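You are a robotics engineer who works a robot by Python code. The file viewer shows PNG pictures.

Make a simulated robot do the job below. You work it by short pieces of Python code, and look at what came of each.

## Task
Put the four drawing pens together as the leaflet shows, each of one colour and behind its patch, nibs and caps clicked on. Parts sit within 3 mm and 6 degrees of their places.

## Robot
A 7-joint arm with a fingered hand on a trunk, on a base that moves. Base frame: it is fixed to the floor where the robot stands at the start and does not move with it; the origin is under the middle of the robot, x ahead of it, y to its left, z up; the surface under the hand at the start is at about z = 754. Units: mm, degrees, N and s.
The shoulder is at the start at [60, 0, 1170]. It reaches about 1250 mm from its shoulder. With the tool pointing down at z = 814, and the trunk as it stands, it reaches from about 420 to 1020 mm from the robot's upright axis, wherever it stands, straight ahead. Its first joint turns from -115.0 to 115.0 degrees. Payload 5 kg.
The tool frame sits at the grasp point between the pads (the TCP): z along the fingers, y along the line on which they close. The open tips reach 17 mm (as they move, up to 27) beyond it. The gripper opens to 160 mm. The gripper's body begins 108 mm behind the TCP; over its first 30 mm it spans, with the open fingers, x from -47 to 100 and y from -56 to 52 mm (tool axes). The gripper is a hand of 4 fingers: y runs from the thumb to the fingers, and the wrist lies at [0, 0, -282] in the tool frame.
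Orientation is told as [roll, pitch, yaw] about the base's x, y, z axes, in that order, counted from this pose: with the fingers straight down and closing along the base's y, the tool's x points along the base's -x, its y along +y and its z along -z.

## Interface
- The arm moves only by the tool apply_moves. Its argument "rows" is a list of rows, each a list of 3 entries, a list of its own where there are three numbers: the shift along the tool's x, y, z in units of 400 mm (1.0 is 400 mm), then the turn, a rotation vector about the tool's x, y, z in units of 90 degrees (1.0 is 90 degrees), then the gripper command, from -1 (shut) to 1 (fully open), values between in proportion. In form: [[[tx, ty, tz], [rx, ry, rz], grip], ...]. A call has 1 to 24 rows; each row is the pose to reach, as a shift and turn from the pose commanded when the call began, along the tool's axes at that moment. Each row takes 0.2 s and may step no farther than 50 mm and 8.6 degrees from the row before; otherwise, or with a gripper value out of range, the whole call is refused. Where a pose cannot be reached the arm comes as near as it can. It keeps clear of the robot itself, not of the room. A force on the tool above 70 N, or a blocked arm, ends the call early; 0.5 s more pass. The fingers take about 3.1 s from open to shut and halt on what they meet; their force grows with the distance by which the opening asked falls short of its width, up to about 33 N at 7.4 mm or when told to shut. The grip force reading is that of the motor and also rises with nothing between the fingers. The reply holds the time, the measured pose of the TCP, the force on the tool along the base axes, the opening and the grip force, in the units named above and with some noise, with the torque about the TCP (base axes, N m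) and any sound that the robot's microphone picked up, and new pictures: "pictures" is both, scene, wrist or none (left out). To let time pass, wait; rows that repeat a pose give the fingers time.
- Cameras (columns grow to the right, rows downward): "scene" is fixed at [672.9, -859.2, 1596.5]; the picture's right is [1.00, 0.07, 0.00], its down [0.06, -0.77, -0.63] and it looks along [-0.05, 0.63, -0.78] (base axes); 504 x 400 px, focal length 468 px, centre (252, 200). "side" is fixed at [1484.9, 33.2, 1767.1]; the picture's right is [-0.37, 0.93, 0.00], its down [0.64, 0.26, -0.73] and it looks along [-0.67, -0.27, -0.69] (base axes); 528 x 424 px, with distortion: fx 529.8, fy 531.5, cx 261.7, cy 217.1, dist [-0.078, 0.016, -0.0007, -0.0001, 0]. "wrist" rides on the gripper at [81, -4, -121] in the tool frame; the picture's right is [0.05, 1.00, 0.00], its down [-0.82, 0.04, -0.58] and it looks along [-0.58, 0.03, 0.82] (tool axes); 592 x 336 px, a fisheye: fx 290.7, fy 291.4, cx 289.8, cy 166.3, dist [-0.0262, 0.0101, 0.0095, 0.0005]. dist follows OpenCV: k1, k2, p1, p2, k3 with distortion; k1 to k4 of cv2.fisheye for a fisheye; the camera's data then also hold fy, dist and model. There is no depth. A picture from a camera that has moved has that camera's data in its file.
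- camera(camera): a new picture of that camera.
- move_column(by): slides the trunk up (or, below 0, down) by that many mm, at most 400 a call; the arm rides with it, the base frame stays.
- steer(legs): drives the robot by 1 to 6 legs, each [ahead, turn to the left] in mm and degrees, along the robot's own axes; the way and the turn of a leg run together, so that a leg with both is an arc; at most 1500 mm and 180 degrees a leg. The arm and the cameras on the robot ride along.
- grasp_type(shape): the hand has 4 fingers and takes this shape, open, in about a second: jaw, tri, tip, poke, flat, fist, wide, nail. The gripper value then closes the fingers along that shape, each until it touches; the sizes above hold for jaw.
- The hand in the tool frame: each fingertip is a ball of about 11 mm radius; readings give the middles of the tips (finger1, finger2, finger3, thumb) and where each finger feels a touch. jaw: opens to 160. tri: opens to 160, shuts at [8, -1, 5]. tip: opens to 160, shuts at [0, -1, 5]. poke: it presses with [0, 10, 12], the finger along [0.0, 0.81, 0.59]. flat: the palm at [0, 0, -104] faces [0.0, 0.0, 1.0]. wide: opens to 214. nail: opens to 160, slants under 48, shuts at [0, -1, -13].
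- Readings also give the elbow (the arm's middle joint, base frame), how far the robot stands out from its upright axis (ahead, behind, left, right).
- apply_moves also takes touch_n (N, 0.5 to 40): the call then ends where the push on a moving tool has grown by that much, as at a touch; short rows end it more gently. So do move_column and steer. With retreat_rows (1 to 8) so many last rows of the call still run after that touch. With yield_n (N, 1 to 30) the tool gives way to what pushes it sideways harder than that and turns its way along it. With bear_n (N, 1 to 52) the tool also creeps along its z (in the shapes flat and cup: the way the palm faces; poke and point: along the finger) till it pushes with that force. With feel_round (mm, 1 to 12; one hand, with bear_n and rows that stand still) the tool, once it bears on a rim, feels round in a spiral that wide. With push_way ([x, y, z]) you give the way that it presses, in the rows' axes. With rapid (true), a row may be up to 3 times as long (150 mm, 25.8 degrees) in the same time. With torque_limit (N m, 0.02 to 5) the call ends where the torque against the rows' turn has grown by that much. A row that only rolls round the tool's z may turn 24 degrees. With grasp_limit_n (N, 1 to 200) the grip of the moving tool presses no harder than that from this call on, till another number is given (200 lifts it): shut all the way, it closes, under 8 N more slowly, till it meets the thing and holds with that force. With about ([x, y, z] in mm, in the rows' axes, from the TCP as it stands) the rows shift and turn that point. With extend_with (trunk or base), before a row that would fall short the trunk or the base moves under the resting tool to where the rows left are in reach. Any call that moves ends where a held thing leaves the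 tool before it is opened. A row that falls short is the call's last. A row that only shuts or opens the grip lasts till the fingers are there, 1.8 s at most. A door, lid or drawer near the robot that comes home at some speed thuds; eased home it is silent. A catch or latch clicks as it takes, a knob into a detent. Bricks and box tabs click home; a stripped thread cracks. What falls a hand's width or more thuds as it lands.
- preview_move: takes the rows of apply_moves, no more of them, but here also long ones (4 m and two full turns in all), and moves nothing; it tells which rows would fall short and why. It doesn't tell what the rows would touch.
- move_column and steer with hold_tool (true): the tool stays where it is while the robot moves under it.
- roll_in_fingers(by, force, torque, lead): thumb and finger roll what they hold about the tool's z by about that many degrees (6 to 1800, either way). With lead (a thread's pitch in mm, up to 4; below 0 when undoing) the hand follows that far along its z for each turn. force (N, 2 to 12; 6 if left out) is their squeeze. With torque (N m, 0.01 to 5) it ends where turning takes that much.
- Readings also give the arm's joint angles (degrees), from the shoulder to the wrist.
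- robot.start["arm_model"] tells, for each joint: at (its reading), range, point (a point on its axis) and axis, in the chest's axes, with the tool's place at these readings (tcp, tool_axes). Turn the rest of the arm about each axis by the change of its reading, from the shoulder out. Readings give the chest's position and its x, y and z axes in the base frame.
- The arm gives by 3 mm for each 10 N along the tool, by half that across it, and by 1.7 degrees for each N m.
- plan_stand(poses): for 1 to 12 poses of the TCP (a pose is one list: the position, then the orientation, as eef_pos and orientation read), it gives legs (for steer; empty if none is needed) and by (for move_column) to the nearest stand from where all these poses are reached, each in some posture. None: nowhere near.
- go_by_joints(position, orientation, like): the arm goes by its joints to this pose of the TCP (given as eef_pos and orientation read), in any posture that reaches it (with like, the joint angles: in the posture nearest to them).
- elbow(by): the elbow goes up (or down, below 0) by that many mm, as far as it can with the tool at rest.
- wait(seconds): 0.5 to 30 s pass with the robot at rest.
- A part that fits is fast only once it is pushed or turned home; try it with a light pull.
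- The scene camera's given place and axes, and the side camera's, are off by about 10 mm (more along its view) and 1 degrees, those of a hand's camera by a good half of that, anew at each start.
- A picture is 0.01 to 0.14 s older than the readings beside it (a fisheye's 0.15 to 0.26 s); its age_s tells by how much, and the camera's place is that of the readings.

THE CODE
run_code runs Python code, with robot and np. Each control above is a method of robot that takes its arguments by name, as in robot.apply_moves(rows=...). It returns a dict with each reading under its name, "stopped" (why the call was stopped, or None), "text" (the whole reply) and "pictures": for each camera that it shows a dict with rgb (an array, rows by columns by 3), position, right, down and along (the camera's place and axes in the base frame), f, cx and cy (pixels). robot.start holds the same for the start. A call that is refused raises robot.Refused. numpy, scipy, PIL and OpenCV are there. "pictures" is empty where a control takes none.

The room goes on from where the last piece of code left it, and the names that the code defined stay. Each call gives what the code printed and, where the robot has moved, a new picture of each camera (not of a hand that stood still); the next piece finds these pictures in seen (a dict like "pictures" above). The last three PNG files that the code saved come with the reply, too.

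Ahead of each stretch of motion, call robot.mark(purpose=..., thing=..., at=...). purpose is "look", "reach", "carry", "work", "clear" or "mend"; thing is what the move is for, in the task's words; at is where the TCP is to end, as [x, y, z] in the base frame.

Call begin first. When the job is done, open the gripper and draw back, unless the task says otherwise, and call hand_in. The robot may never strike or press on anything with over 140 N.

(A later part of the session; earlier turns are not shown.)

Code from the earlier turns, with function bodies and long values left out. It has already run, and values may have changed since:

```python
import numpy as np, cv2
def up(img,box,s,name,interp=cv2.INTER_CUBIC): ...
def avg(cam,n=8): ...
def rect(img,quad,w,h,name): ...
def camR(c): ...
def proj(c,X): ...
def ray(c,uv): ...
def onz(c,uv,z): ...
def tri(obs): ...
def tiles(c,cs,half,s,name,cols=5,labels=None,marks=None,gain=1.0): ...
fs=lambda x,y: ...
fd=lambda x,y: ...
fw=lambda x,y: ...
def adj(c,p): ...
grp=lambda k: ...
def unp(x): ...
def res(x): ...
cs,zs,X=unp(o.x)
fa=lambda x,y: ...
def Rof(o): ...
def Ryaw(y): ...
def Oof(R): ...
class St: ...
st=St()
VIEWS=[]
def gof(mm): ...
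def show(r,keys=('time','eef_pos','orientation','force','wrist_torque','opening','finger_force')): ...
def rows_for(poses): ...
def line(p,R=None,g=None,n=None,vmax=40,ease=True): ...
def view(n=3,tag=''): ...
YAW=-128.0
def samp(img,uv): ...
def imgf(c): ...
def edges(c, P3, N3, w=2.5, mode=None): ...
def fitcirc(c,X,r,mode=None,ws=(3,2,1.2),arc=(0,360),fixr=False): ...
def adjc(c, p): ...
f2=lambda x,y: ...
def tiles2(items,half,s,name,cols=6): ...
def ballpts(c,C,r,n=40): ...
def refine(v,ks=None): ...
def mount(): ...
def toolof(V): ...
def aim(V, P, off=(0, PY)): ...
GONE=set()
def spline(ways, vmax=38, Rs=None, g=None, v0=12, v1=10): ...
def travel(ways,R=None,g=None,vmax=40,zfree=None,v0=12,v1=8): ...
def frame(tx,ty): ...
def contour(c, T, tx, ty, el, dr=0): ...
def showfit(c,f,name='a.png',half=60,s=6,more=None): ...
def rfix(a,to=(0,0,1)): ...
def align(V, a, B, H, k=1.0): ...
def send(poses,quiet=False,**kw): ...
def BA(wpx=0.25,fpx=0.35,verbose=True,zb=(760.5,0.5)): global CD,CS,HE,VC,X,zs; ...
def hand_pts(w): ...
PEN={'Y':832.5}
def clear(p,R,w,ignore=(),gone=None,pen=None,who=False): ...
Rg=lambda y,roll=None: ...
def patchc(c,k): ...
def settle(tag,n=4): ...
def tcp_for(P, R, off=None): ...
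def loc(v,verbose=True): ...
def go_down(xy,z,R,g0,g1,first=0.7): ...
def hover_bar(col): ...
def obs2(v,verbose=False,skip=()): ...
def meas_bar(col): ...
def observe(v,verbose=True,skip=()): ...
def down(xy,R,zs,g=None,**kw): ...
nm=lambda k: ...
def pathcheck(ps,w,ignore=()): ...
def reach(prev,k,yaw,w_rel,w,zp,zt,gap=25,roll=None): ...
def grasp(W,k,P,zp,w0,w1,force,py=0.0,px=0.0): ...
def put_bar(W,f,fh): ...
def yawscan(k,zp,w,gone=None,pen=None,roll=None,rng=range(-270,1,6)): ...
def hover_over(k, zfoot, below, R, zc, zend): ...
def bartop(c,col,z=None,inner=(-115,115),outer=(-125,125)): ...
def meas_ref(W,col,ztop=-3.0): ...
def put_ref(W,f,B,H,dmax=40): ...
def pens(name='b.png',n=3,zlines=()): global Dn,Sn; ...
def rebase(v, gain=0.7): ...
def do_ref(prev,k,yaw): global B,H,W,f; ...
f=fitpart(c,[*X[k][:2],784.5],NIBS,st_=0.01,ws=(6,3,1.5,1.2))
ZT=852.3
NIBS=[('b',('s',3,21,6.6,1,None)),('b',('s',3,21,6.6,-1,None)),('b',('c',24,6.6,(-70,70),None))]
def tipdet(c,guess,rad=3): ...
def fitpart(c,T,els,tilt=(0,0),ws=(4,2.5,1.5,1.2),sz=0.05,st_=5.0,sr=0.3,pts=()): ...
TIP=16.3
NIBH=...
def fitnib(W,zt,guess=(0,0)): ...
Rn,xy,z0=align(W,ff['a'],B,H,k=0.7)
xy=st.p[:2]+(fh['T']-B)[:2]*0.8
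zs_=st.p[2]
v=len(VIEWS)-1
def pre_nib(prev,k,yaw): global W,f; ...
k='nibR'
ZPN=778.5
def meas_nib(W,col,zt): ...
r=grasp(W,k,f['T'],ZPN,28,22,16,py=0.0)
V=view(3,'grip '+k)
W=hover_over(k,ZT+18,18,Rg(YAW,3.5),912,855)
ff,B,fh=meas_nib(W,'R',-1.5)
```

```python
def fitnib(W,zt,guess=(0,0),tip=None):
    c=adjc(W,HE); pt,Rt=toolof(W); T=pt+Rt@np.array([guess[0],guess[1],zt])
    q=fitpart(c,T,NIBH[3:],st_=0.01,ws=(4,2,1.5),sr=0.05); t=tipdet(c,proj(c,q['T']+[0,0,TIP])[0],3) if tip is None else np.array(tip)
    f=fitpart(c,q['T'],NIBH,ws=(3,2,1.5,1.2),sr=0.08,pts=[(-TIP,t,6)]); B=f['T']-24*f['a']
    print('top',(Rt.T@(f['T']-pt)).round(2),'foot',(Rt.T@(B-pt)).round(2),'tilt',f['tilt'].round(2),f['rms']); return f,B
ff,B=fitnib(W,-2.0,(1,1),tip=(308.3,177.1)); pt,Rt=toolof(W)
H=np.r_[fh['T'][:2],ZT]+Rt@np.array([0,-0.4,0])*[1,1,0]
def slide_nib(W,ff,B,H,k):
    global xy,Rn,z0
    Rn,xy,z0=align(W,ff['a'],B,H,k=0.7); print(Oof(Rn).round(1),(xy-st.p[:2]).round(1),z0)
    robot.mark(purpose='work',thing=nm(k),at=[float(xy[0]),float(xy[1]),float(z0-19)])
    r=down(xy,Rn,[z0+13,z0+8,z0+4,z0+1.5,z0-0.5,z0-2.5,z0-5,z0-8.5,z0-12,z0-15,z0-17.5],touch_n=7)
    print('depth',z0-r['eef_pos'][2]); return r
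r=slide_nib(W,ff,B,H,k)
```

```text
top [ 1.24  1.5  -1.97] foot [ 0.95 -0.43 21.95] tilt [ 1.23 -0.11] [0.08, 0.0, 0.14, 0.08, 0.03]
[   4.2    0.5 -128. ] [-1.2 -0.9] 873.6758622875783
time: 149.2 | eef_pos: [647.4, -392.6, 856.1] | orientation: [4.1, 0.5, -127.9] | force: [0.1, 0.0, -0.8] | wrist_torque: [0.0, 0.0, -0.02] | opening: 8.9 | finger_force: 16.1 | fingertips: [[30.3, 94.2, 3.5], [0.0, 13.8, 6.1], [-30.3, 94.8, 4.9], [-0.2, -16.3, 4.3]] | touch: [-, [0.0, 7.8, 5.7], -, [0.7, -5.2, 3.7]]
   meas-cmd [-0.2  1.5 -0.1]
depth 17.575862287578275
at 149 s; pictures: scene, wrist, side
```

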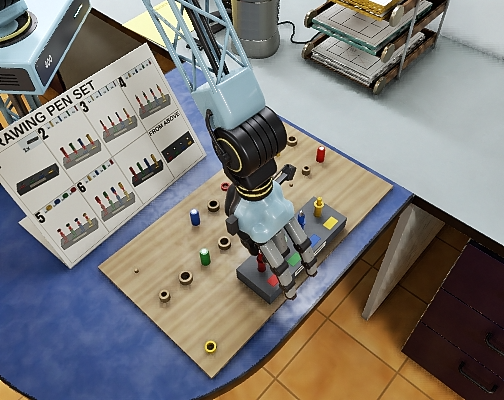

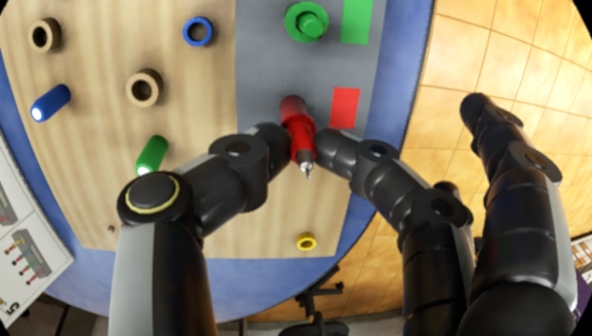

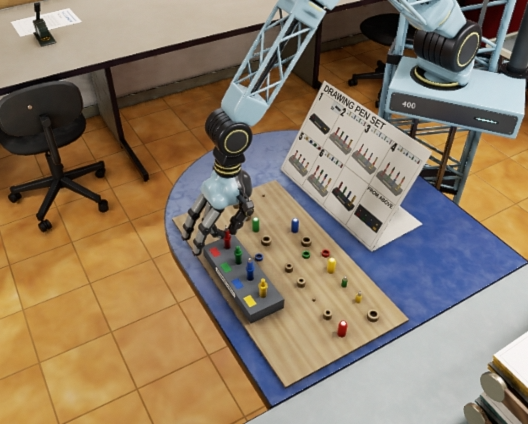

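```python
def press(n=7,step=1.3,lim=16):
    r=down(xy,Rn,st.p[2]-step*np.arange(1,n+1),touch_n=lim); return r
r=press()
V=view(2,'pressed '+k); up(V['rgb'],(220,60,380,210),6,'a.png')
```

```text
time: 151.0 | eef_pos: [646.7, -392.7, 851.9] | orientation: [4.4, 0.5, -127.9] | force: [-1.6, -0.4, 13.5] | wrist_torque: [-0.01, 0.01, 0.01] | opening: 9.7 | finger_force: 15.6 | fingertips: [[30.3, 94.2, 3.5], [0.0, 13.8, 6.1], [-30.3, 94.8, 4.9], [-0.6, -15.1, 2.5]] | touch: [-, [0.0, 6.2, 5.7], -, [-0.1, -5.5, 3.7]] | heard: snap
   meas-cmd [-0.9  1.4  4.8]
view 36 pressed nibR cam in tool [  80.6   -2.2 -120.8]
at 151 s; pictures: scene, wrist, side, a.png
```

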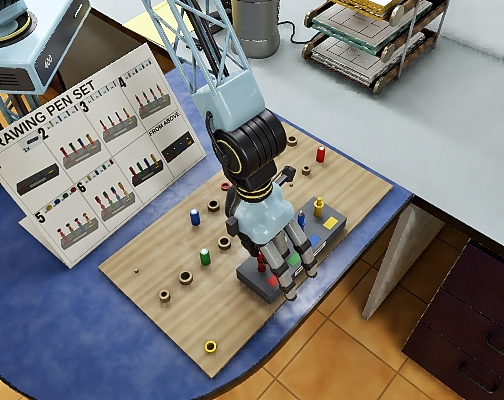

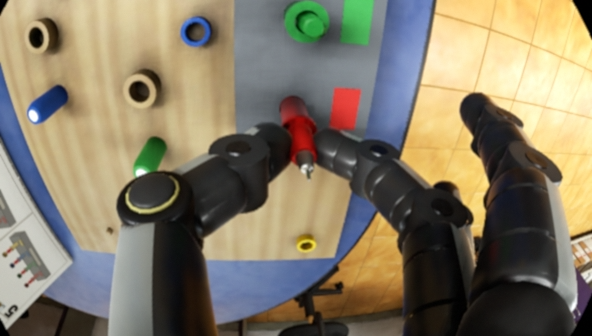

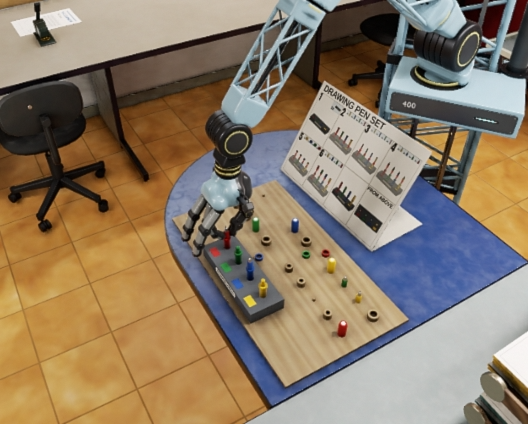

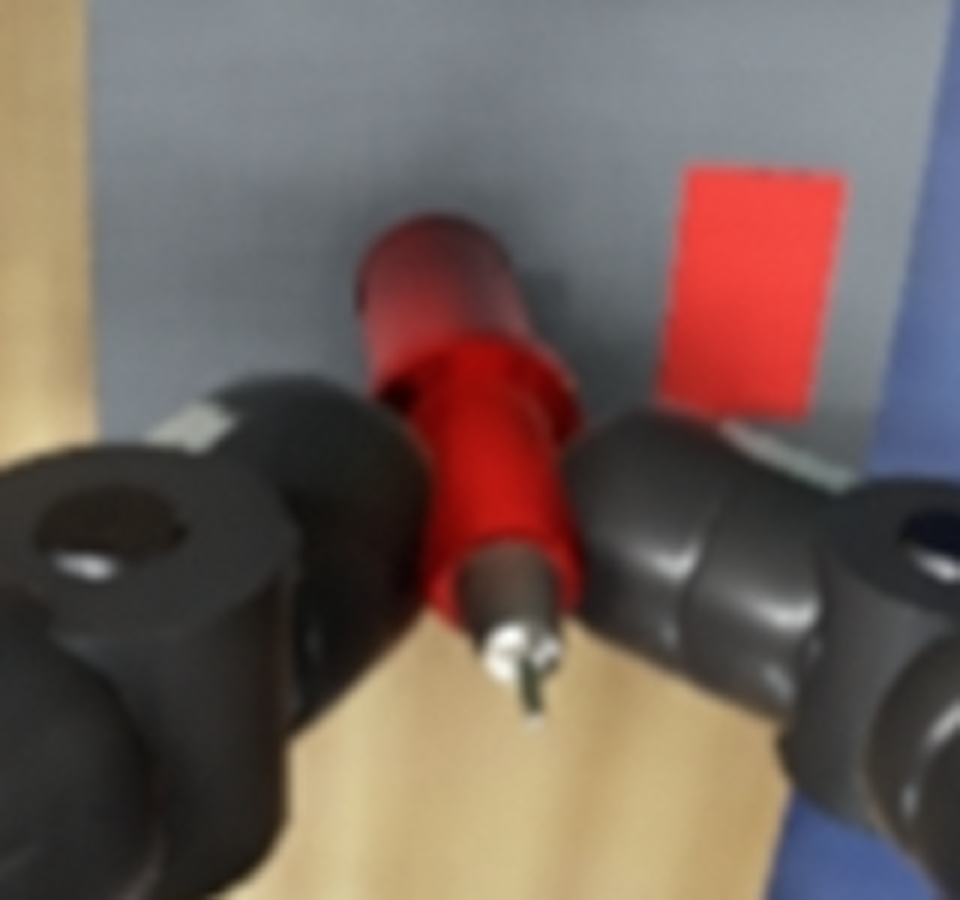

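```python
def pull(k,lift=3.5,ctr=(296,130)):
    global zseat
    Fz=st.r['force'][2]; zseat=st.p[2]+0.5*Fz-0.6; V0=VIEWS[-1]
    r=down(xy,Rn,[zseat-2,zseat+0.5,zseat+2.2,zseat+lift])
    V=view(3,'pull '+k)
    tiles2([(V0,ctr,'pressed',None),(V,ctr,'pulled',None)],55,6,'a.png')
def setdown(): return down(xy,Rn,[zseat+1.2,zseat-0.3])
pull(k)
for kk in ('nibY','nibG'): print(kk,yawscan(kk,ZPN,26,roll=3.5,rng=range(-30,61,4)))
print('nibG after Y',yawscan('nibG',ZPN,26,GONE|{'nibY'},roll=3.5,rng=range(-180,61,4)))
print('nibY after G',yawscan('nibY',ZPN,26,GONE|{'nibG'},roll=3.5,rng=range(-180,61,4)))
```

```text
time: 152.1 | eef_pos: [648.0, -392.7, 856.5] | orientation: [4.2, 0.4, -127.9] | force: [-0.1, -0.1, 0.1] | wrist_torque: [-0.01, 0.0, 0.03] | opening: 8.6 | finger_force: 15.1 | fingertips: [[30.3, 94.2, 3.5], [0.0, 13.8, 6.1], [-30.3, 94.8, 4.9], [-0.6, -15.2, 2.8]] | touch: [-, [-0.5, 6.7, 5.4], -, [0.5, -5.9, 4.1]]
   meas-cmd [ 0.4  1.4 -0.2]
view 37 pull nibR cam in tool [  79.2   -4.3 -120.1]
nibY -30:-7 -26:-5 -22:-3 -18:-1 -14:2 -10:5 -6:8 -2:11 2:14 6:16 10:18 14:20 18:22 22:24 26:26 30:27 34:29 38:29 42:28 46:27 50:27 54:27 58:27
nibG -30:-14 -26:-12 -22:-9 -18:-6 -14:-5 -10:-0 -6:4 -2:7 2:10 6:14 10:17 14:20 18:22 22:25 26:27 30:28 34:27 38:26 42:26 46:26 50:27 54:29 58:28
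nibG after Y -180:-7 -176:-7 -172:-5 -168:-0 -164:6 -160:12 -156:6 -152:-0 -148:-5 -144:-7 -140:-7 -136:-5 -132:-1 -128:5 -124:-1 -120:-5 -116:-7 -112:-7 -108:-5 -104:0 -100:6 -96:-0 -92:-4 -88:-3 -84:-5 -80:-7 -76:-7 -72:-5 -68:-1 -64:-4 -60:-6 -56:-7 -52:-10 -48:-13 -44:-14 -40:-15 -36:-15 -32:-15 -28:-13 -24:-10 -20:-7 -16:-6 -12:-3 -8:2 -4:5 0:9 4:12 8:15 12:18 16:21 20:24 24:26 28:28 32:27 36:27 40:26 44:26 48:27 52:28 56:29 60:27
nibY after G -180:11 -176:13 -172:15 -168:15 -164:9 -160:3 -156:-3 -152:-7 -148:-7 -144:-7 -140:-7 -136:-3 -132:3 -128:4 -124:-2 -120:-9 -116:-12 -112:-12 -108:-12 -104:-7 -100:-3 -96:2 -92:0 -88:-7 -84:-12 -80:-12 -76:-12 -72:-8 -68:-1 -64:5 -60:5 -56:4 -52:3 -48:2 -44:2 -40:1 -36:1 -32:2 -28:2 -24:3 -20:4 -16:5 -12:7 -8:9 -4:11 0:13 4:15 8:17 12:19 16:21 20:23 24:25 28:27 32:28 36:29 40:29 44:28 48:27 52:27 56:27 60:28
at 152 s; pictures: scene, wrist, side, a.png
```

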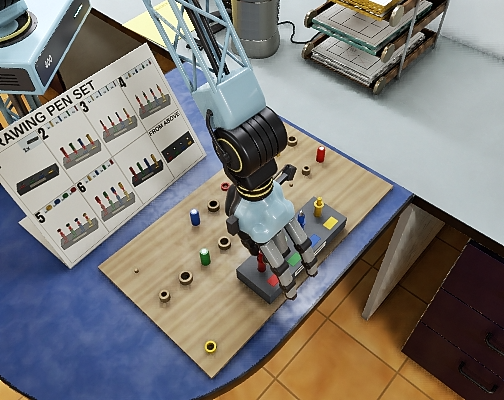

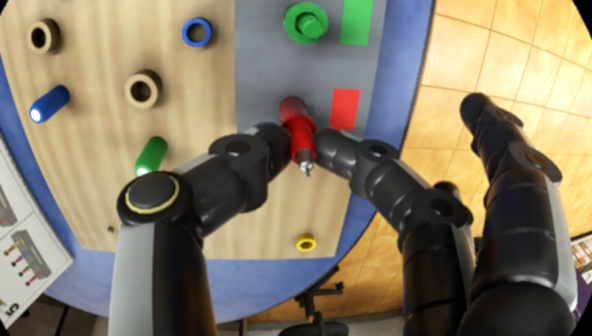

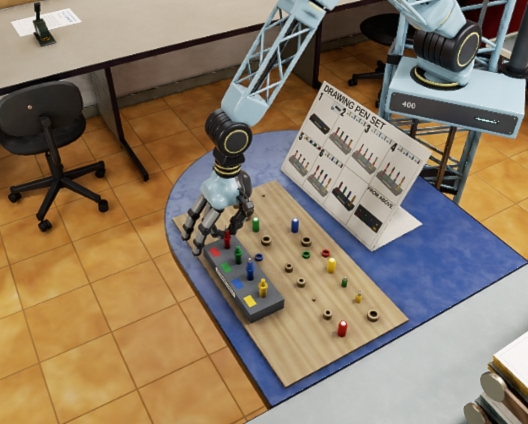

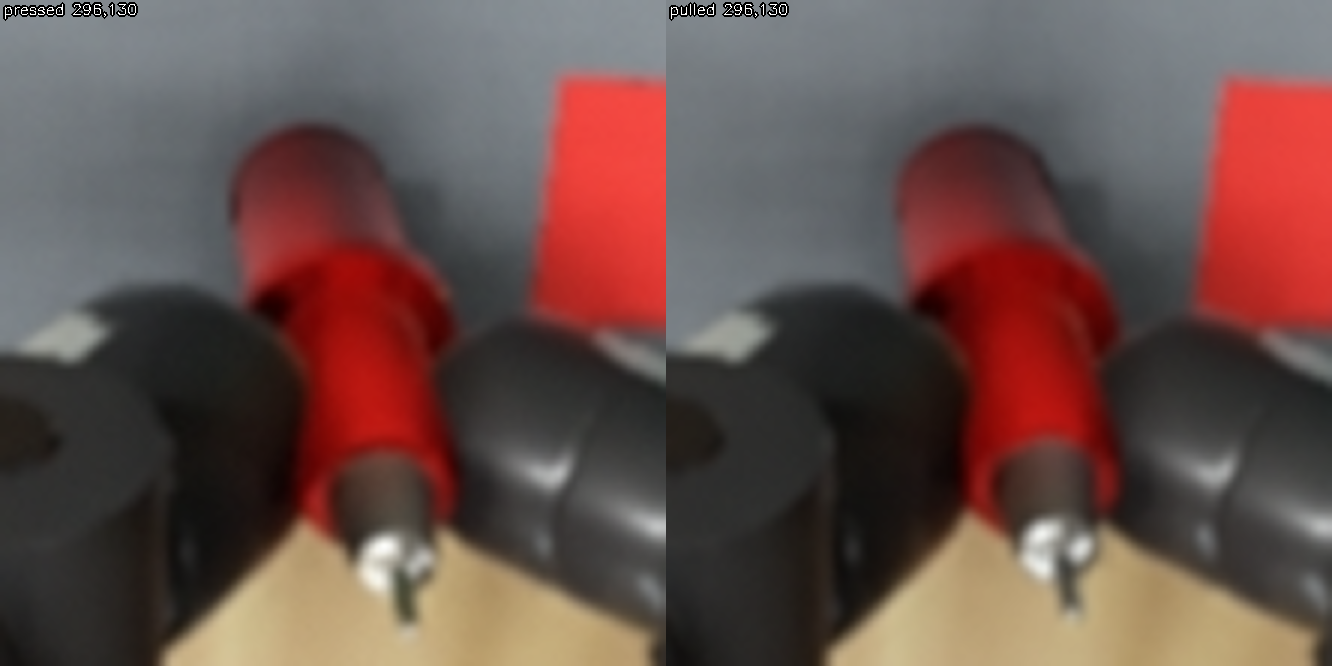

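```python
V=settle('pull '+k,3)
tiles2([(VIEWS[36],(296,130),'pressed',None),(V,(296,130),'pulled',None)],55,6,'a.png')
def pull(k,lift=4.0,ctr=(296,130)):
    global zseat
    Fz=st.r['force'][2]; zseat=st.p[2]+0.5*Fz-0.6; V0=VIEWS[-1]
    r=down(xy,Rn,[zseat-1.5,zseat+2,zseat+lift])
    V=settle('pull '+k,3)
    tiles2([(V0,ctr,'pressed',None),(V,ctr,'pulled',None)],55,6,'a.png')
```

```text
view 38 pull nibR cam in tool [  79.3   -4.4 -120.1]
at 153 s; pictures: scene, wrist, side, a.png
```

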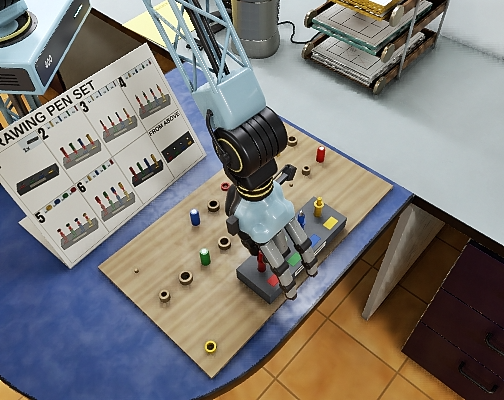

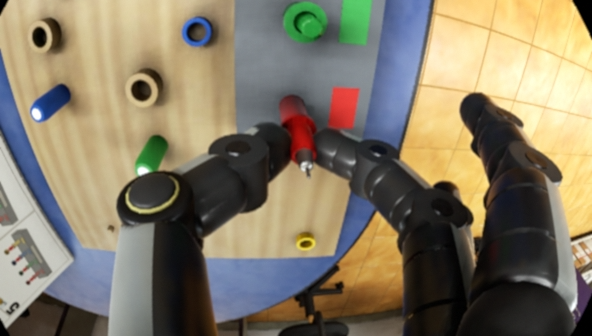

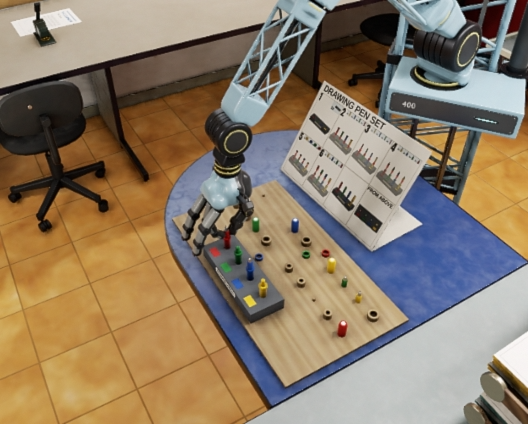

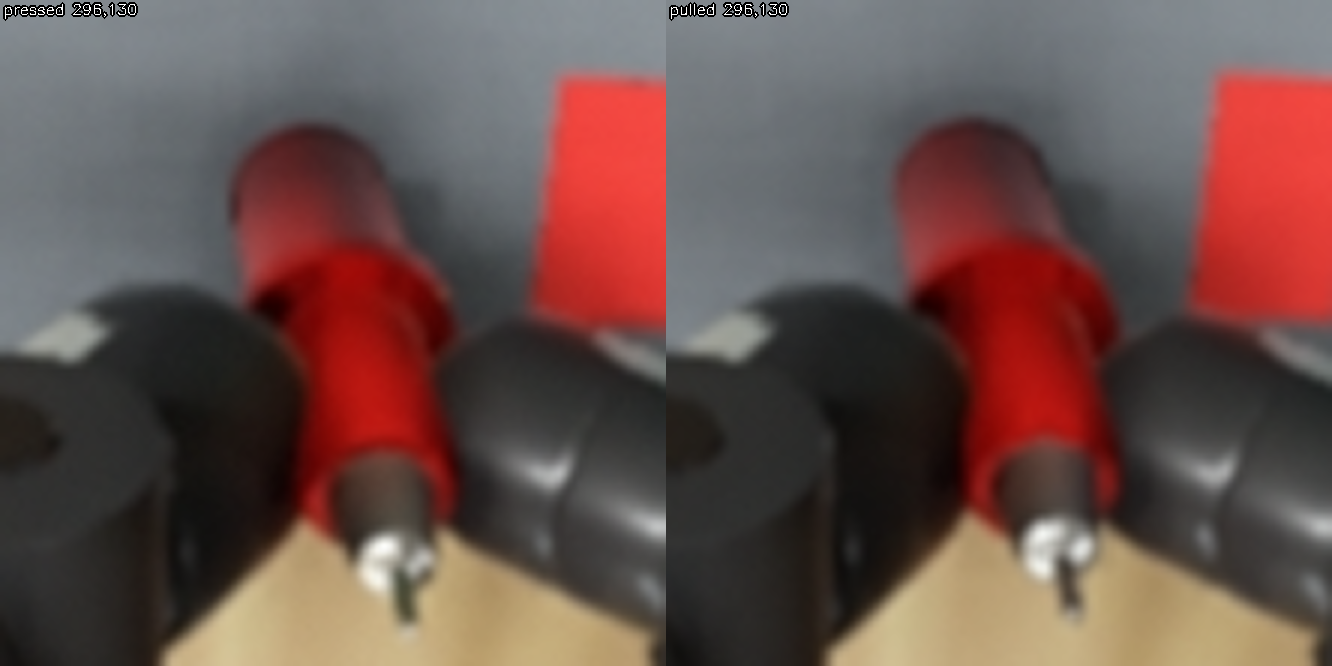

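```python
setdown(); PEN['R']=875
print(robot.preview_move(rows=rows_for([(np.r_[st.p[:2],905],st.R,0),([640,-240,905],Rg(-58,3.5),0),([630,-88,822],Rg(13,3.5),0),([630,-88,783],Rg(13,3.5),0)]))['text'])
k='nibG'; pre_nib('nibR',k,13); print(st.r['joint angles'])
```

```text
time: 153.2 | eef_pos: [648.8, -392.7, 854.0] | orientation: [4.2, 0.4, -127.9] | force: [0.7, -0.3, 2.2] | wrist_torque: [-0.01, -0.02, 0.02] | opening: 8.7 | finger_force: 16.4 | fingertips: [[30.3, 94.2, 3.5], [0.0, 13.8, 6.1], [-30.3, 94.8, 4.9], [-0.6, -15.2, 2.8]] | touch: [-, [-0.2, 6.8, 5.4], -, [0.3, -5.9, 4.4]]
   meas-cmd [1.2 1.4 1.1]
every row is in reach
fingertips at the last pose, as now bent (base frame): [[579.0, -2.0, 785.0], [626.0, -73.0, 778.0], [638.0, 12.0, 784.0], [633.0, -102.0, 779.0]]
rows 20 clearance (18.3, 'penB', [641.0, -271.0, 905.0])
time: 159.2 | eef_pos: [630.2, -88.5, 821.4] | orientation: [3.6, -0.2, 13.3] | force: [0.0, -0.7, 0.0] | wrist_torque: [0.0, 0.0, -0.04] | opening: 28.8 | finger_force: 0.0 | fingertips: [[30.0, 121.8, -13.3], [0.4, 24.3, 5.8], [-29.9, 121.5, -13.2], [0.1, -26.0, 3.5]]
   meas-cmd [-0.4  0.2 -0.8]
view 39 pre nibG cam in tool [  80.8   -4.  -120.3]
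marks ['capR']
loc 1 marks corr [ 0.17  0.09  0.2   0.01 -0.01  0.  ] tool-cmd [-0.01  0.31  0.29]
loc 1 marks corr [ 0.17  0.09  0.2   0.01 -0.01  0.  ] tool-cmd [-0.01  0.31  0.29]
[  1.2    0.09 -11.2 ] {'b': -0.07} [0.12, 0.18, 0.11]
[30.6, 45.1, 24.9, 115.5, -31.9, 27.2, -86.2]
at 160 s; pictures: scene, wrist, side, b.png
```

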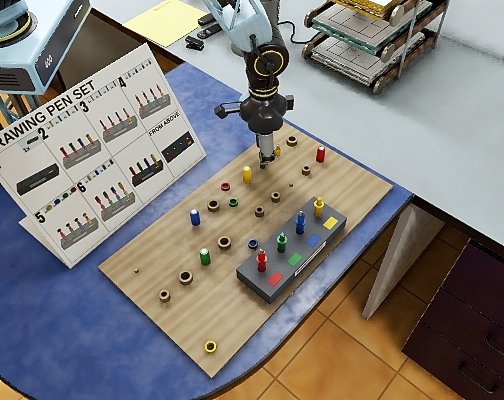

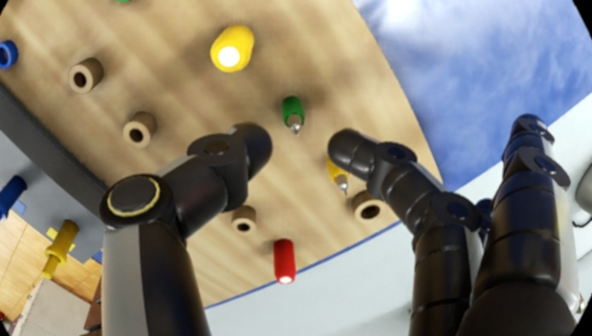

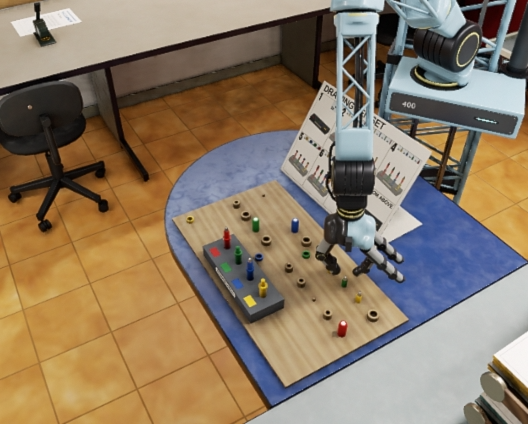

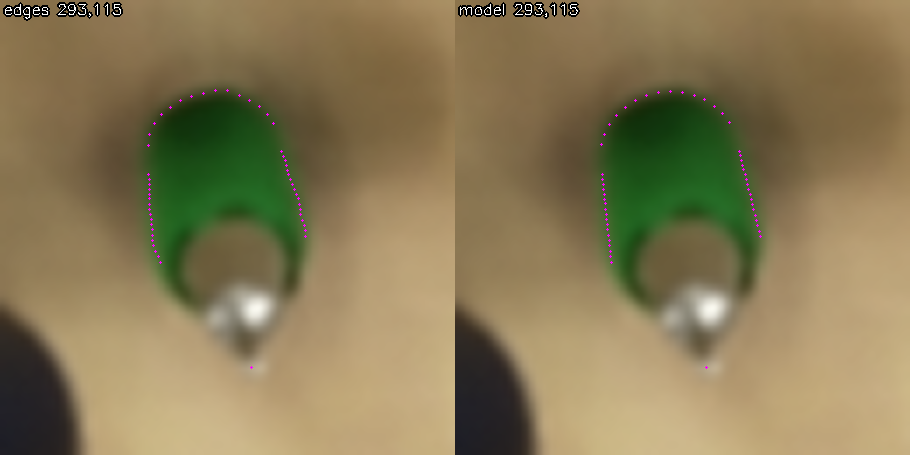

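```python
def hover_over(k,zfoot,below,R,zc,zend,lift=None):
    h=X['h'+k[3]]; ph=tcp_for([h[0],h[1],zfoot+below],R,0)+np.array([1.0,-0.7,0])
    robot.mark(purpose='carry',thing=nm(k),at=[float(ph[0]),float(ph[1]),zend])
    zc=max(zc,ph[2]+14)
    ps=travel([[*st.p[:2],zc],[*ph[:2],zc],ph],R,zfree=(min(60,zc-st.p[2]-15) if lift is None else lift,8))
    d=pathcheck(ps,12,('h'+k[3],k,'col'+k)); print('rows',len(ps),'clearance',d); assert d[0]>4
    send(ps); V=settle('hover '+k); v=len(VIEWS)-1; obs2(v); return loc(v)
r=grasp(W,k,f['T'],ZPN,28,22,16,py=0.0); assert 7<r['opening']<14
W=hover_over(k,ZT+18,18,Rg(YAW,3.5),915,855,lift=35)
ff,B,fh=meas_nib(W,'G',-2.0)
```

```text
correction [  1.1   0.2 -39.5] clearance (19.8, 'capY')
time: 162.0 | eef_pos: [630.4, -86.2, 781.9] | orientation: [3.5, -0.2, 12.9] | force: [0.5, 0.5, 0.3] | wrist_torque: [0.0, 0.01, -0.02] | opening: 9.7 | finger_force: 15.7 | fingertips: [[30.6, 116.4, -8.1], [-0.1, 13.0, 5.7], [-30.3, 117.3, -9.3], [0.4, -16.7, 3.3]] | touch: [-, [-0.1, 6.0, 5.2], -, [0.1, -7.2, 3.7]]
   meas-cmd [-1.3  2.4 -0.8]
rows 22 clearance (20.6, 'capY', [632.0, -89.0, 798.0])
time: 167.1 | eef_pos: [684.4, -346.1, 893.5] | orientation: [3.5, 0.0, -128.1] | force: [0.2, -0.2, -0.8] | wrist_torque: [0.01, -0.01, -0.04] | opening: 9.7 | finger_force: 15.9 | fingertips: [[29.7, 97.0, 4.4], [0.3, 14.6, 5.8], [-29.9, 95.6, 3.7], [0.4, -16.7, 3.3]] | touch: [-, [0.0, 5.6, 4.5], -, [0.2, -7.0, 4.4]]
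   meas-cmd [-1.   0.4  0.7]
view 40 hover nibG cam in tool [  81.3   -4.9 -118.7]
marks ['capB', 'pG']
loc 2 marks corr [ 0.16 -0.53  0.93  0.    0.04  0.  ] tool-cmd [-1.38  0.87  0.58]
top [-0.13  0.53 -1.97] foot [-0.59 -1.63 21.93] tilt [ 1.96 -0.23] [0.04, 0.0, 0.19, 0.04, 0.01]
flange-hole [ 0.36  0.39 35.98] [0.25, 0.17, 0.2] flange-foot [  1.54   0.31 -37.08]
at 168 s; pictures: scene, wrist, side, a.png
```

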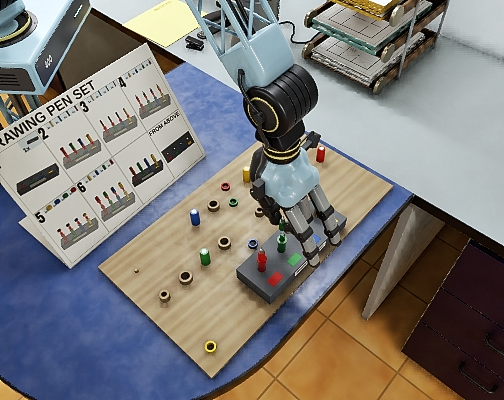

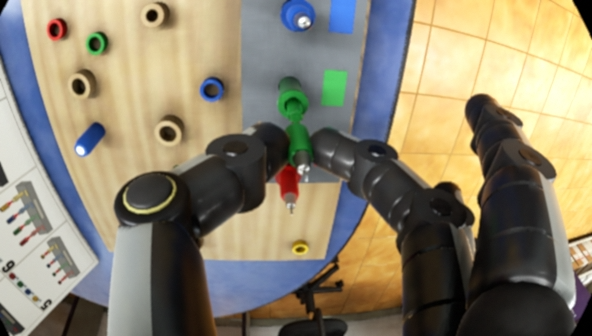

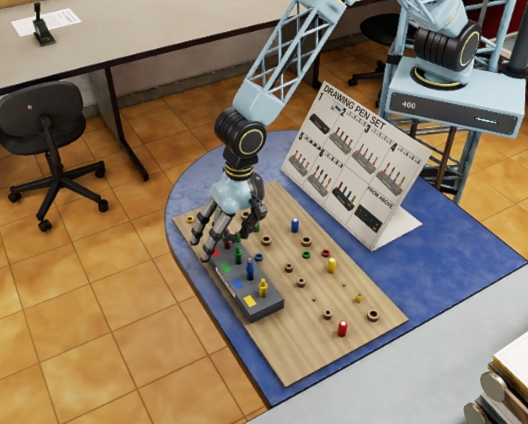

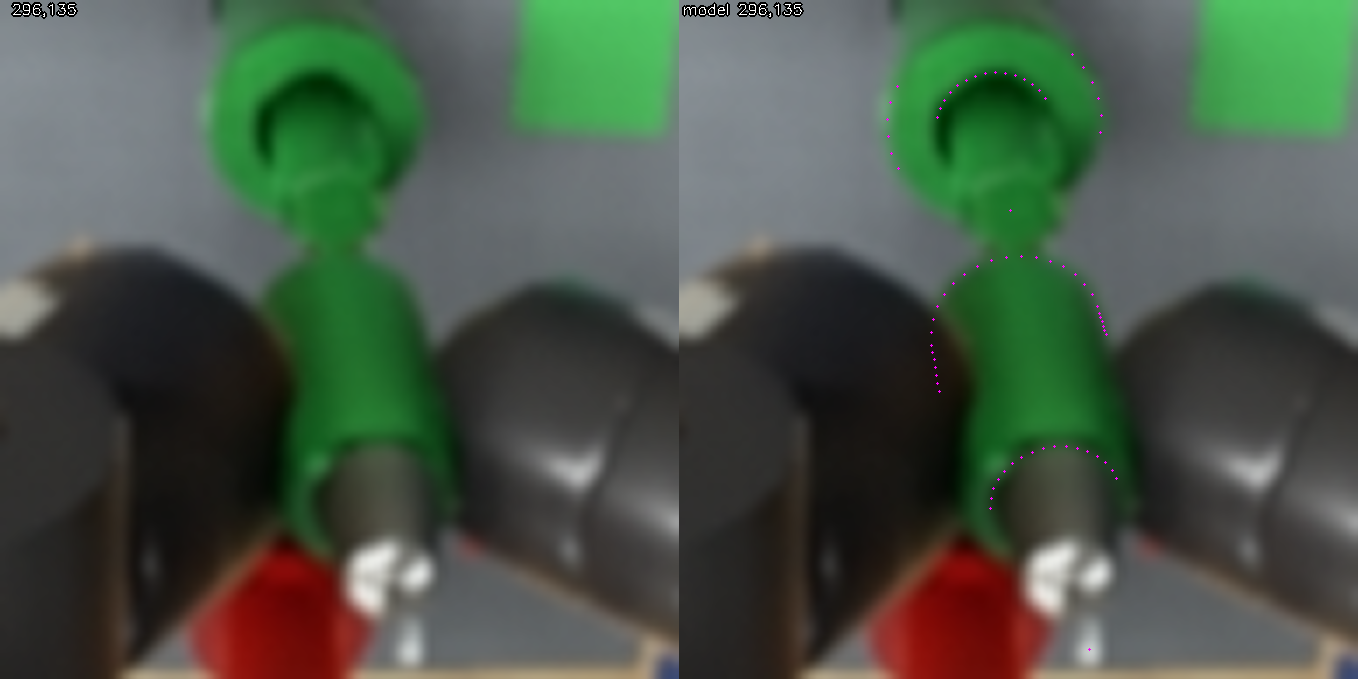

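```python
pt,Rt=toolof(W); H=np.r_[fh['T'][:2],ZT]+Rt@np.array([-0.2,0.1,0])*[1,1,0]
r=slide_nib(W,ff,B,H,k)
if not r['stopped']:
    r=press(); V=view(2,'pressed '+k)
    if 'snap' in r['text']: pull(k)
```

```text
[   4.7    0.7 -128. ] [1.  0.2] 873.7182663537191
time: 170.3 | eef_pos: [686.4, -344.1, 856.1] | orientation: [4.7, 0.5, -128.1] | force: [0.5, -0.6, -0.2] | wrist_torque: [0.02, -0.01, 0.0] | opening: 10.2 | finger_force: 16.5 | fingertips: [[29.7, 97.0, 4.4], [-0.4, 13.0, 5.7], [-29.9, 95.6, 3.7], [0.4, -16.7, 3.3]] | touch: [-, [0.1, 6.0, 4.8], -, [-1.0, -7.6, 3.8]]
   meas-cmd [ 0.   2.3 -0.1]
depth 17.618266353719036
time: 172.0 | eef_pos: [686.7, -346.6, 851.9] | orientation: [4.8, 0.5, -128.1] | force: [-0.9, -0.2, 11.1] | wrist_torque: [0.0, 0.04, 0.0] | opening: 10.7 | finger_force: 16.0 | fingertips: [[29.7, 97.0, 4.4], [0.3, 14.0, 5.9], [-29.9, 95.6, 3.7], [0.2, -15.9, 3.1]] | touch: [-, [0.2, 6.7, 5.1], -, [0.5, -7.0, 4.2]] | heard: snap
   meas-cmd [ 0.3 -0.2  4.8]
view 41 pressed nibG cam in tool [  81.9   -4.4 -121. ]
time: 173.0 | eef_pos: [683.9, -345.1, 855.5] | orientation: [4.7, 0.5, -128.1] | force: [-0.8, -0.2, -0.2] | wrist_torque: [-0.02, 0.01, 0.01] | opening: 10.4 | finger_force: 15.4 | fingertips: [[29.7, 97.0, 4.4], [-1.0, 13.2, 6.1], [-29.9, 95.6, 3.7], [0.4, -16.9, 2.7]] | touch: [-, [-0.2, 6.4, 5.0], -, [0.1, -7.5, 4.2]]
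   meas-cmd [-2.5  1.3 -0.6]
view 42 pull nibG cam in tool [  82.8   -2.9 -120.6]
at 173 s; pictures: scene, wrist, side, a.png
```

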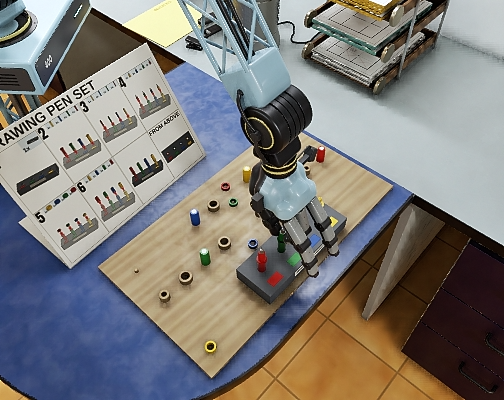

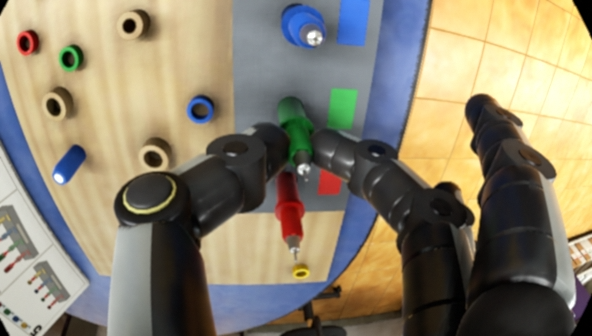

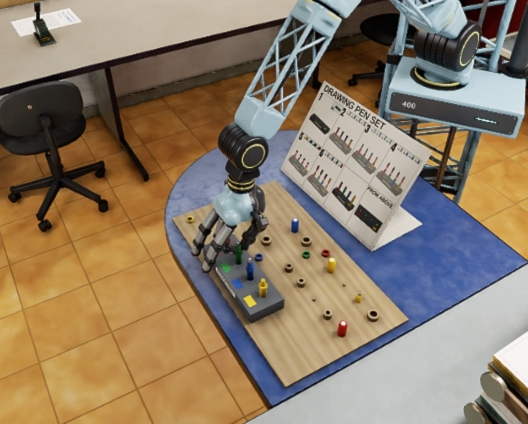

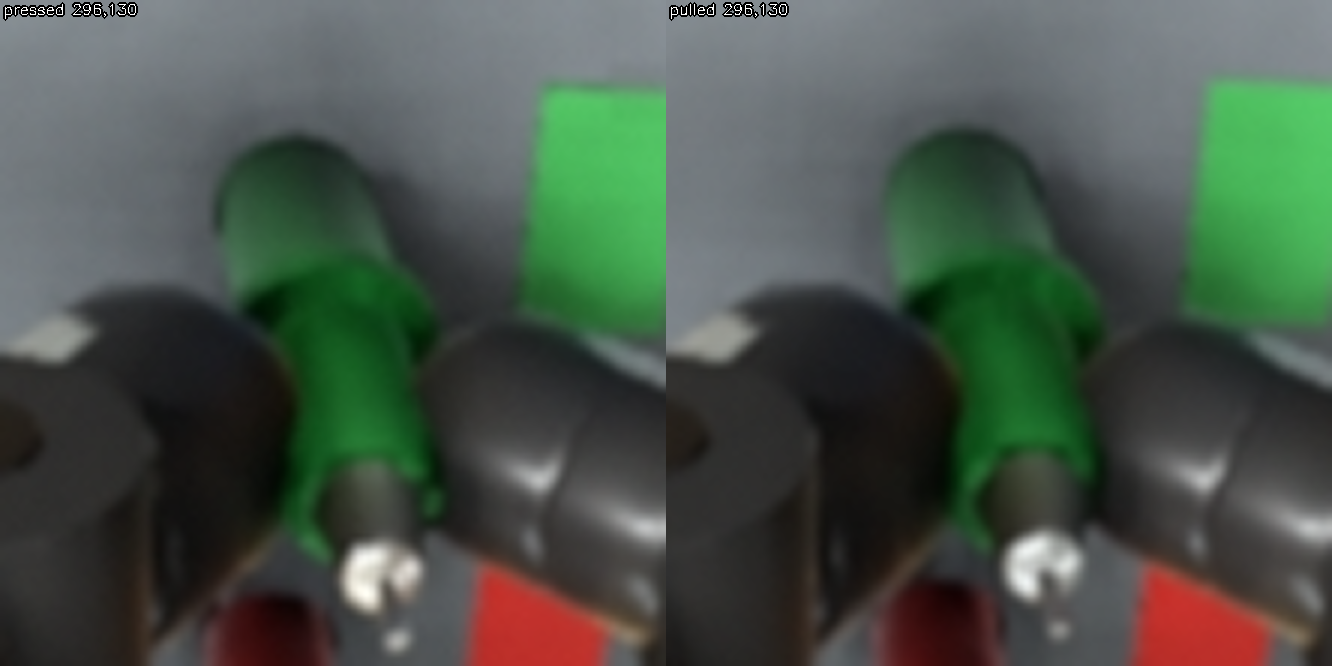

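```python
setdown(); PEN['G']=875
k='nibY'; pre_nib('nibG',k,-171)
assert np.linalg.norm((f['T']-X[k])[:2])<3 and max(f['rms'])<0.35
r=grasp(W,k,f['T'],ZPN,28,22,16,py=0.0); assert 7<r['opening']<14
W=hover_over(k,ZT+18,18,Rg(YAW,3.5),912,855)
ff,B,fh=meas_nib(W,'Y',-2.0)
```

```text
time: 174.3 | eef_pos: [685.5, -345.2, 853.7] | orientation: [4.8, 0.5, -128.1] | force: [-0.1, -0.4, 4.6] | wrist_torque: [-0.02, -0.01, 0.02] | opening: 10.4 | finger_force: 16.3 | fingertips: [[29.7, 97.0, 4.4], [-1.0, 13.2, 6.1], [-29.9, 95.6, 3.7], [0.4, -16.9, 2.7]] | touch: [-, [0.5, 5.4, 5.0], -, [-0.4, -7.4, 4.1]]
   meas-cmd [-0.9  1.2  1.9]
rows 14 clearance (17.3, 'penB', [682.0, -285.0, 905.0])
time: 180.1 | eef_pos: [662.4, -42.3, 822.3] | orientation: [3.5, -0.3, -171.0] | force: [0.8, 0.0, -0.2] | wrist_torque: [-0.01, 0.02, 0.0] | opening: 29.1 | finger_force: 0.0 | fingertips: [[30.5, 122.8, -13.2], [0.1, 24.5, 5.8], [-30.4, 124.3, -15.5], [-0.1, -26.1, 4.1]]
   meas-cmd [-2.5  1.3  0.1]
view 43 pre nibY cam in tool [  81.6   -3.9 -121.1]
marks []
loc 0 marks corr [ 0.62 -0.39 -0.57  0.    0.    0.  ] tool-cmd [-1.05  0.63  0.96]
loc 0 marks corr [ 0.62 -0.39 -0.41  0.    0.    0.  ] tool-cmd [-1.05  0.63  0.66]
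[  0.09  -0.27 -11.2 ] {'b': 0.33} [0.1, 0.17, 0.11]
correction [  1.2  -1.3 -40.3] clearance (14.8, 'colbarR')
time: 183.1 | eef_pos: [665.5, -43.3, 781.8] | orientation: [3.3, -0.2, -170.9] | force: [-0.3, 1.9, 4.2] | wrist_torque: [0.07, 0.04, 0.03] | opening: 9.6 | finger_force: 15.9 | fingertips: [[29.5, 110.7, -3.2], [0.5, 13.0, 6.2], [-30.6, 111.0, -4.8], [-0.2, -17.1, 3.0]] | touch: [-, [0.8, 6.1, 4.5], -, [0.5, -9.6, 7.1]]
   meas-cmd [-0.6  1.6 -0.5]
rows 12 clearance (24.2, 'colbarR', [666.0, -45.0, 802.0])
time: 186.0 | eef_pos: [760.5, -249.2, 893.7] | orientation: [3.5, 0.0, -127.8] | force: [0.2, -0.7, 0.6] | wrist_torque: [-0.02, -0.01, 0.01] | opening: 9.5 | finger_force: 16.3 | fingertips: [[30.2, 99.6, 2.9], [0.5, 13.0, 6.2], [-30.2, 94.3, 5.1], [0.2, -16.6, 3.9]] | touch: [-, [-0.4, 6.1, 5.0], -, [0.0, -7.1, 3.8]]
   meas-cmd [1.1 3.1 0.9]
view 44 hover nibY cam in tool [  77.8   -3.2 -121.1]
marks ['pR', 'pG', 'pY']
loc 3 marks corr [ 0.35  0.69 -1.33  0.02 -0.    0.  ] tool-cmd [-0.02  1.06  1.02]
top [-0.39  0.61 -1.96] foot [ 0.31 -1.09 21.97] tilt [-0.67 -1.72] [0.17, 0.0, 0.07, 0.03, 0.02]
flange-hole [ 0.05  0.21 35.98] [0.2, 0.07, 0.15] flange-foot [ -1.14  -0.43 -37.52]
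at 187 s; pictures: scene, wrist, side, b.png, a.png
```

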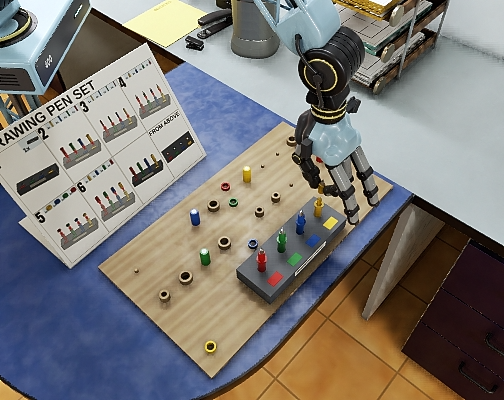

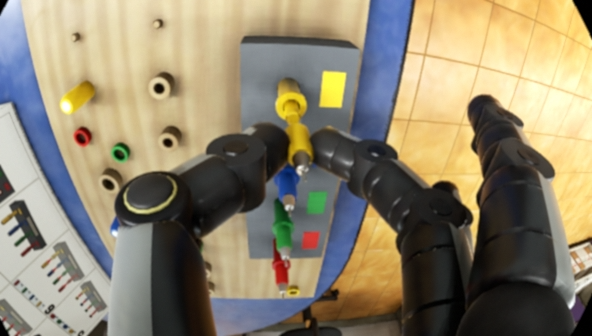

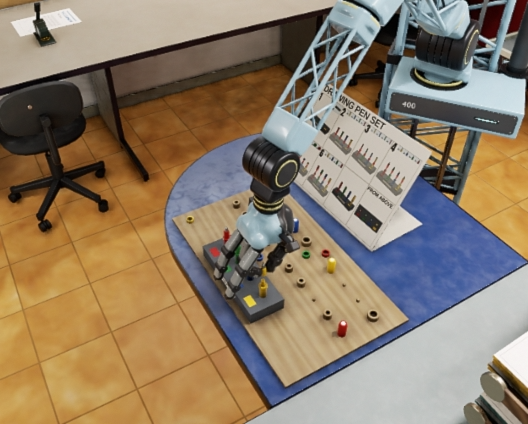

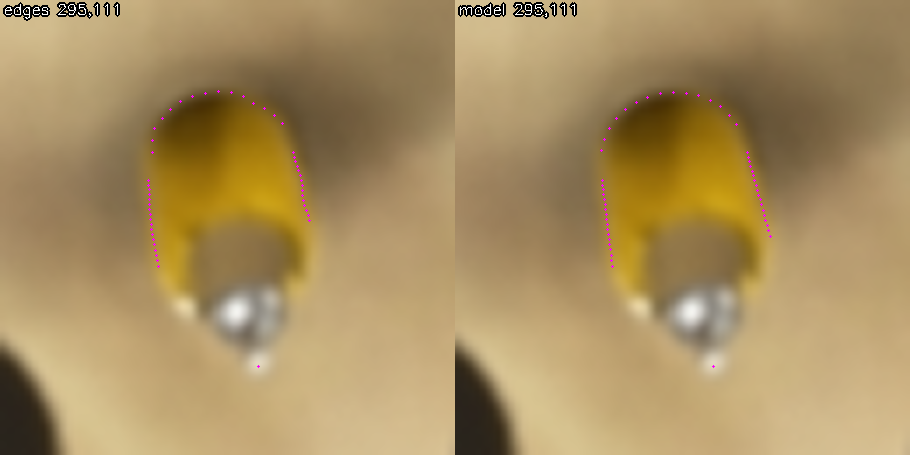

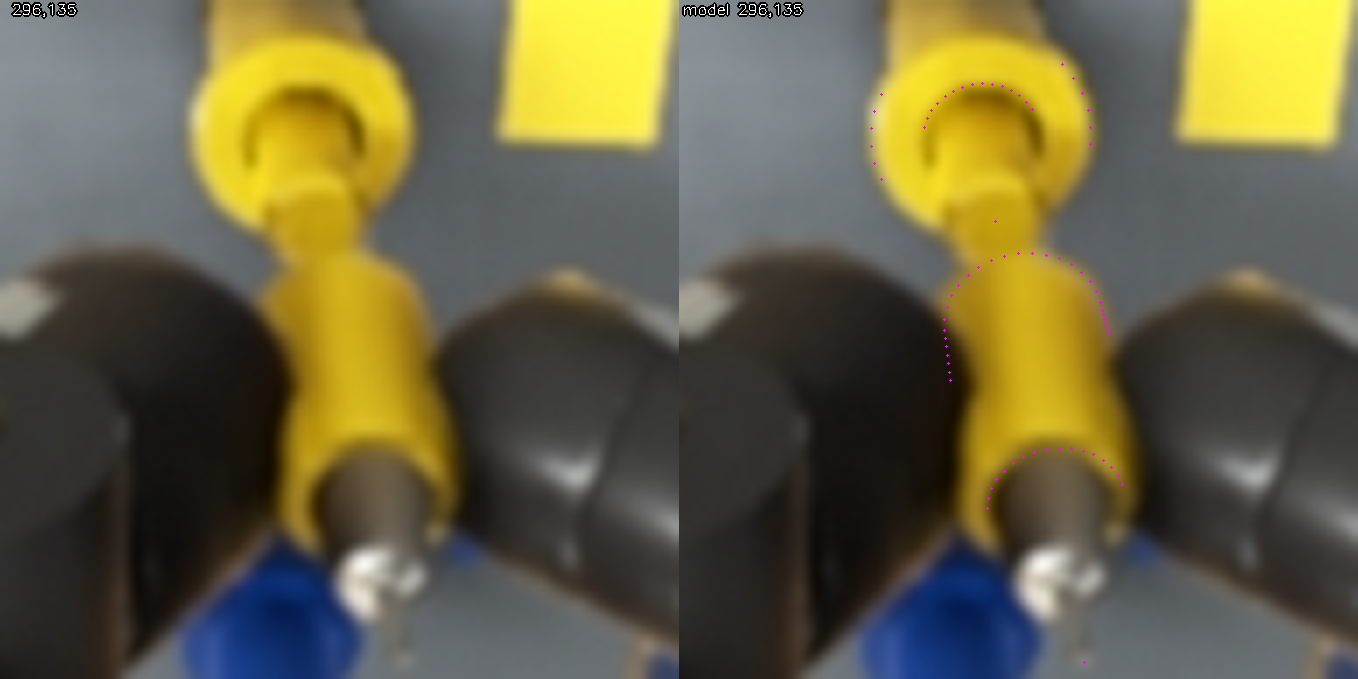

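```python
pt,Rt=toolof(W); H=np.r_[fh['T'][:2],ZT]+Rt@np.array([0,-0.1,0])*[1,1,0]
r=slide_nib(W,ff,B,H,k)
if not r['stopped']:
    r=press(); V=view(2,'pressed '+k)
    if 'snap' in r['text']: pull(k)
```

```text
[   3.9   -1.2 -128. ] [-1.   0.1] 873.2717534279152
time: 189.1 | eef_pos: [759.6, -252.2, 856.1] | orientation: [3.8, -1.2, -127.9] | force: [0.3, 0.6, 0.2] | wrist_torque: [-0.01, 0.01, 0.01] | opening: 9.3 | finger_force: 16.1 | fingertips: [[30.2, 99.6, 2.9], [0.5, 13.0, 6.2], [-30.2, 94.3, 5.1], [0.2, -16.6, 3.9]] | touch: [-, [-0.1, 5.1, 5.2], -, [0.6, -7.4, 3.7]]
   meas-cmd [1.3 0.  0.3]
depth 17.171753427915178
time: 190.8 | eef_pos: [758.5, -252.4, 853.7] | orientation: [4.1, -1.0, -127.9] | force: [1.2, 0.2, 14.7] | wrist_torque: [-0.01, -0.02, -0.01] | opening: 9.6 | finger_force: 15.9 | fingertips: [[30.2, 99.6, 2.9], [0.3, 13.8, 6.0], [-30.2, 94.3, 5.1], [0.6, -16.3, 3.0]] | touch: [-, [0.0, 5.6, 4.9], -, [0.3, -8.1, 4.0]] | heard: snap
   meas-cmd [ 0.2 -0.2  7. ]
view 45 pressed nibY cam in tool [  81.4   -4.4 -118.5]
time: 191.8 | eef_pos: [757.7, -251.1, 855.3] | orientation: [3.9, -1.1, -128.0] | force: [-0.8, -0.7, -0.7] | wrist_torque: [-0.02, -0.03, 0.01] | opening: 9.1 | finger_force: 15.9 | fingertips: [[30.2, 99.6, 2.9], [-0.1, 12.9, 6.0], [-30.2, 94.3, 5.1], [-0.2, -16.0, 3.4]] | touch: [-, [0.2, 5.8, 5.3], -, [0.2, -6.7, 3.3]]
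   meas-cmd [-0.6  1.1 -2.1]
view 46 pull nibY cam in tool [  80.9   -4.2 -121.1]
at 192 s; pictures: scene, wrist, side, a.png
```

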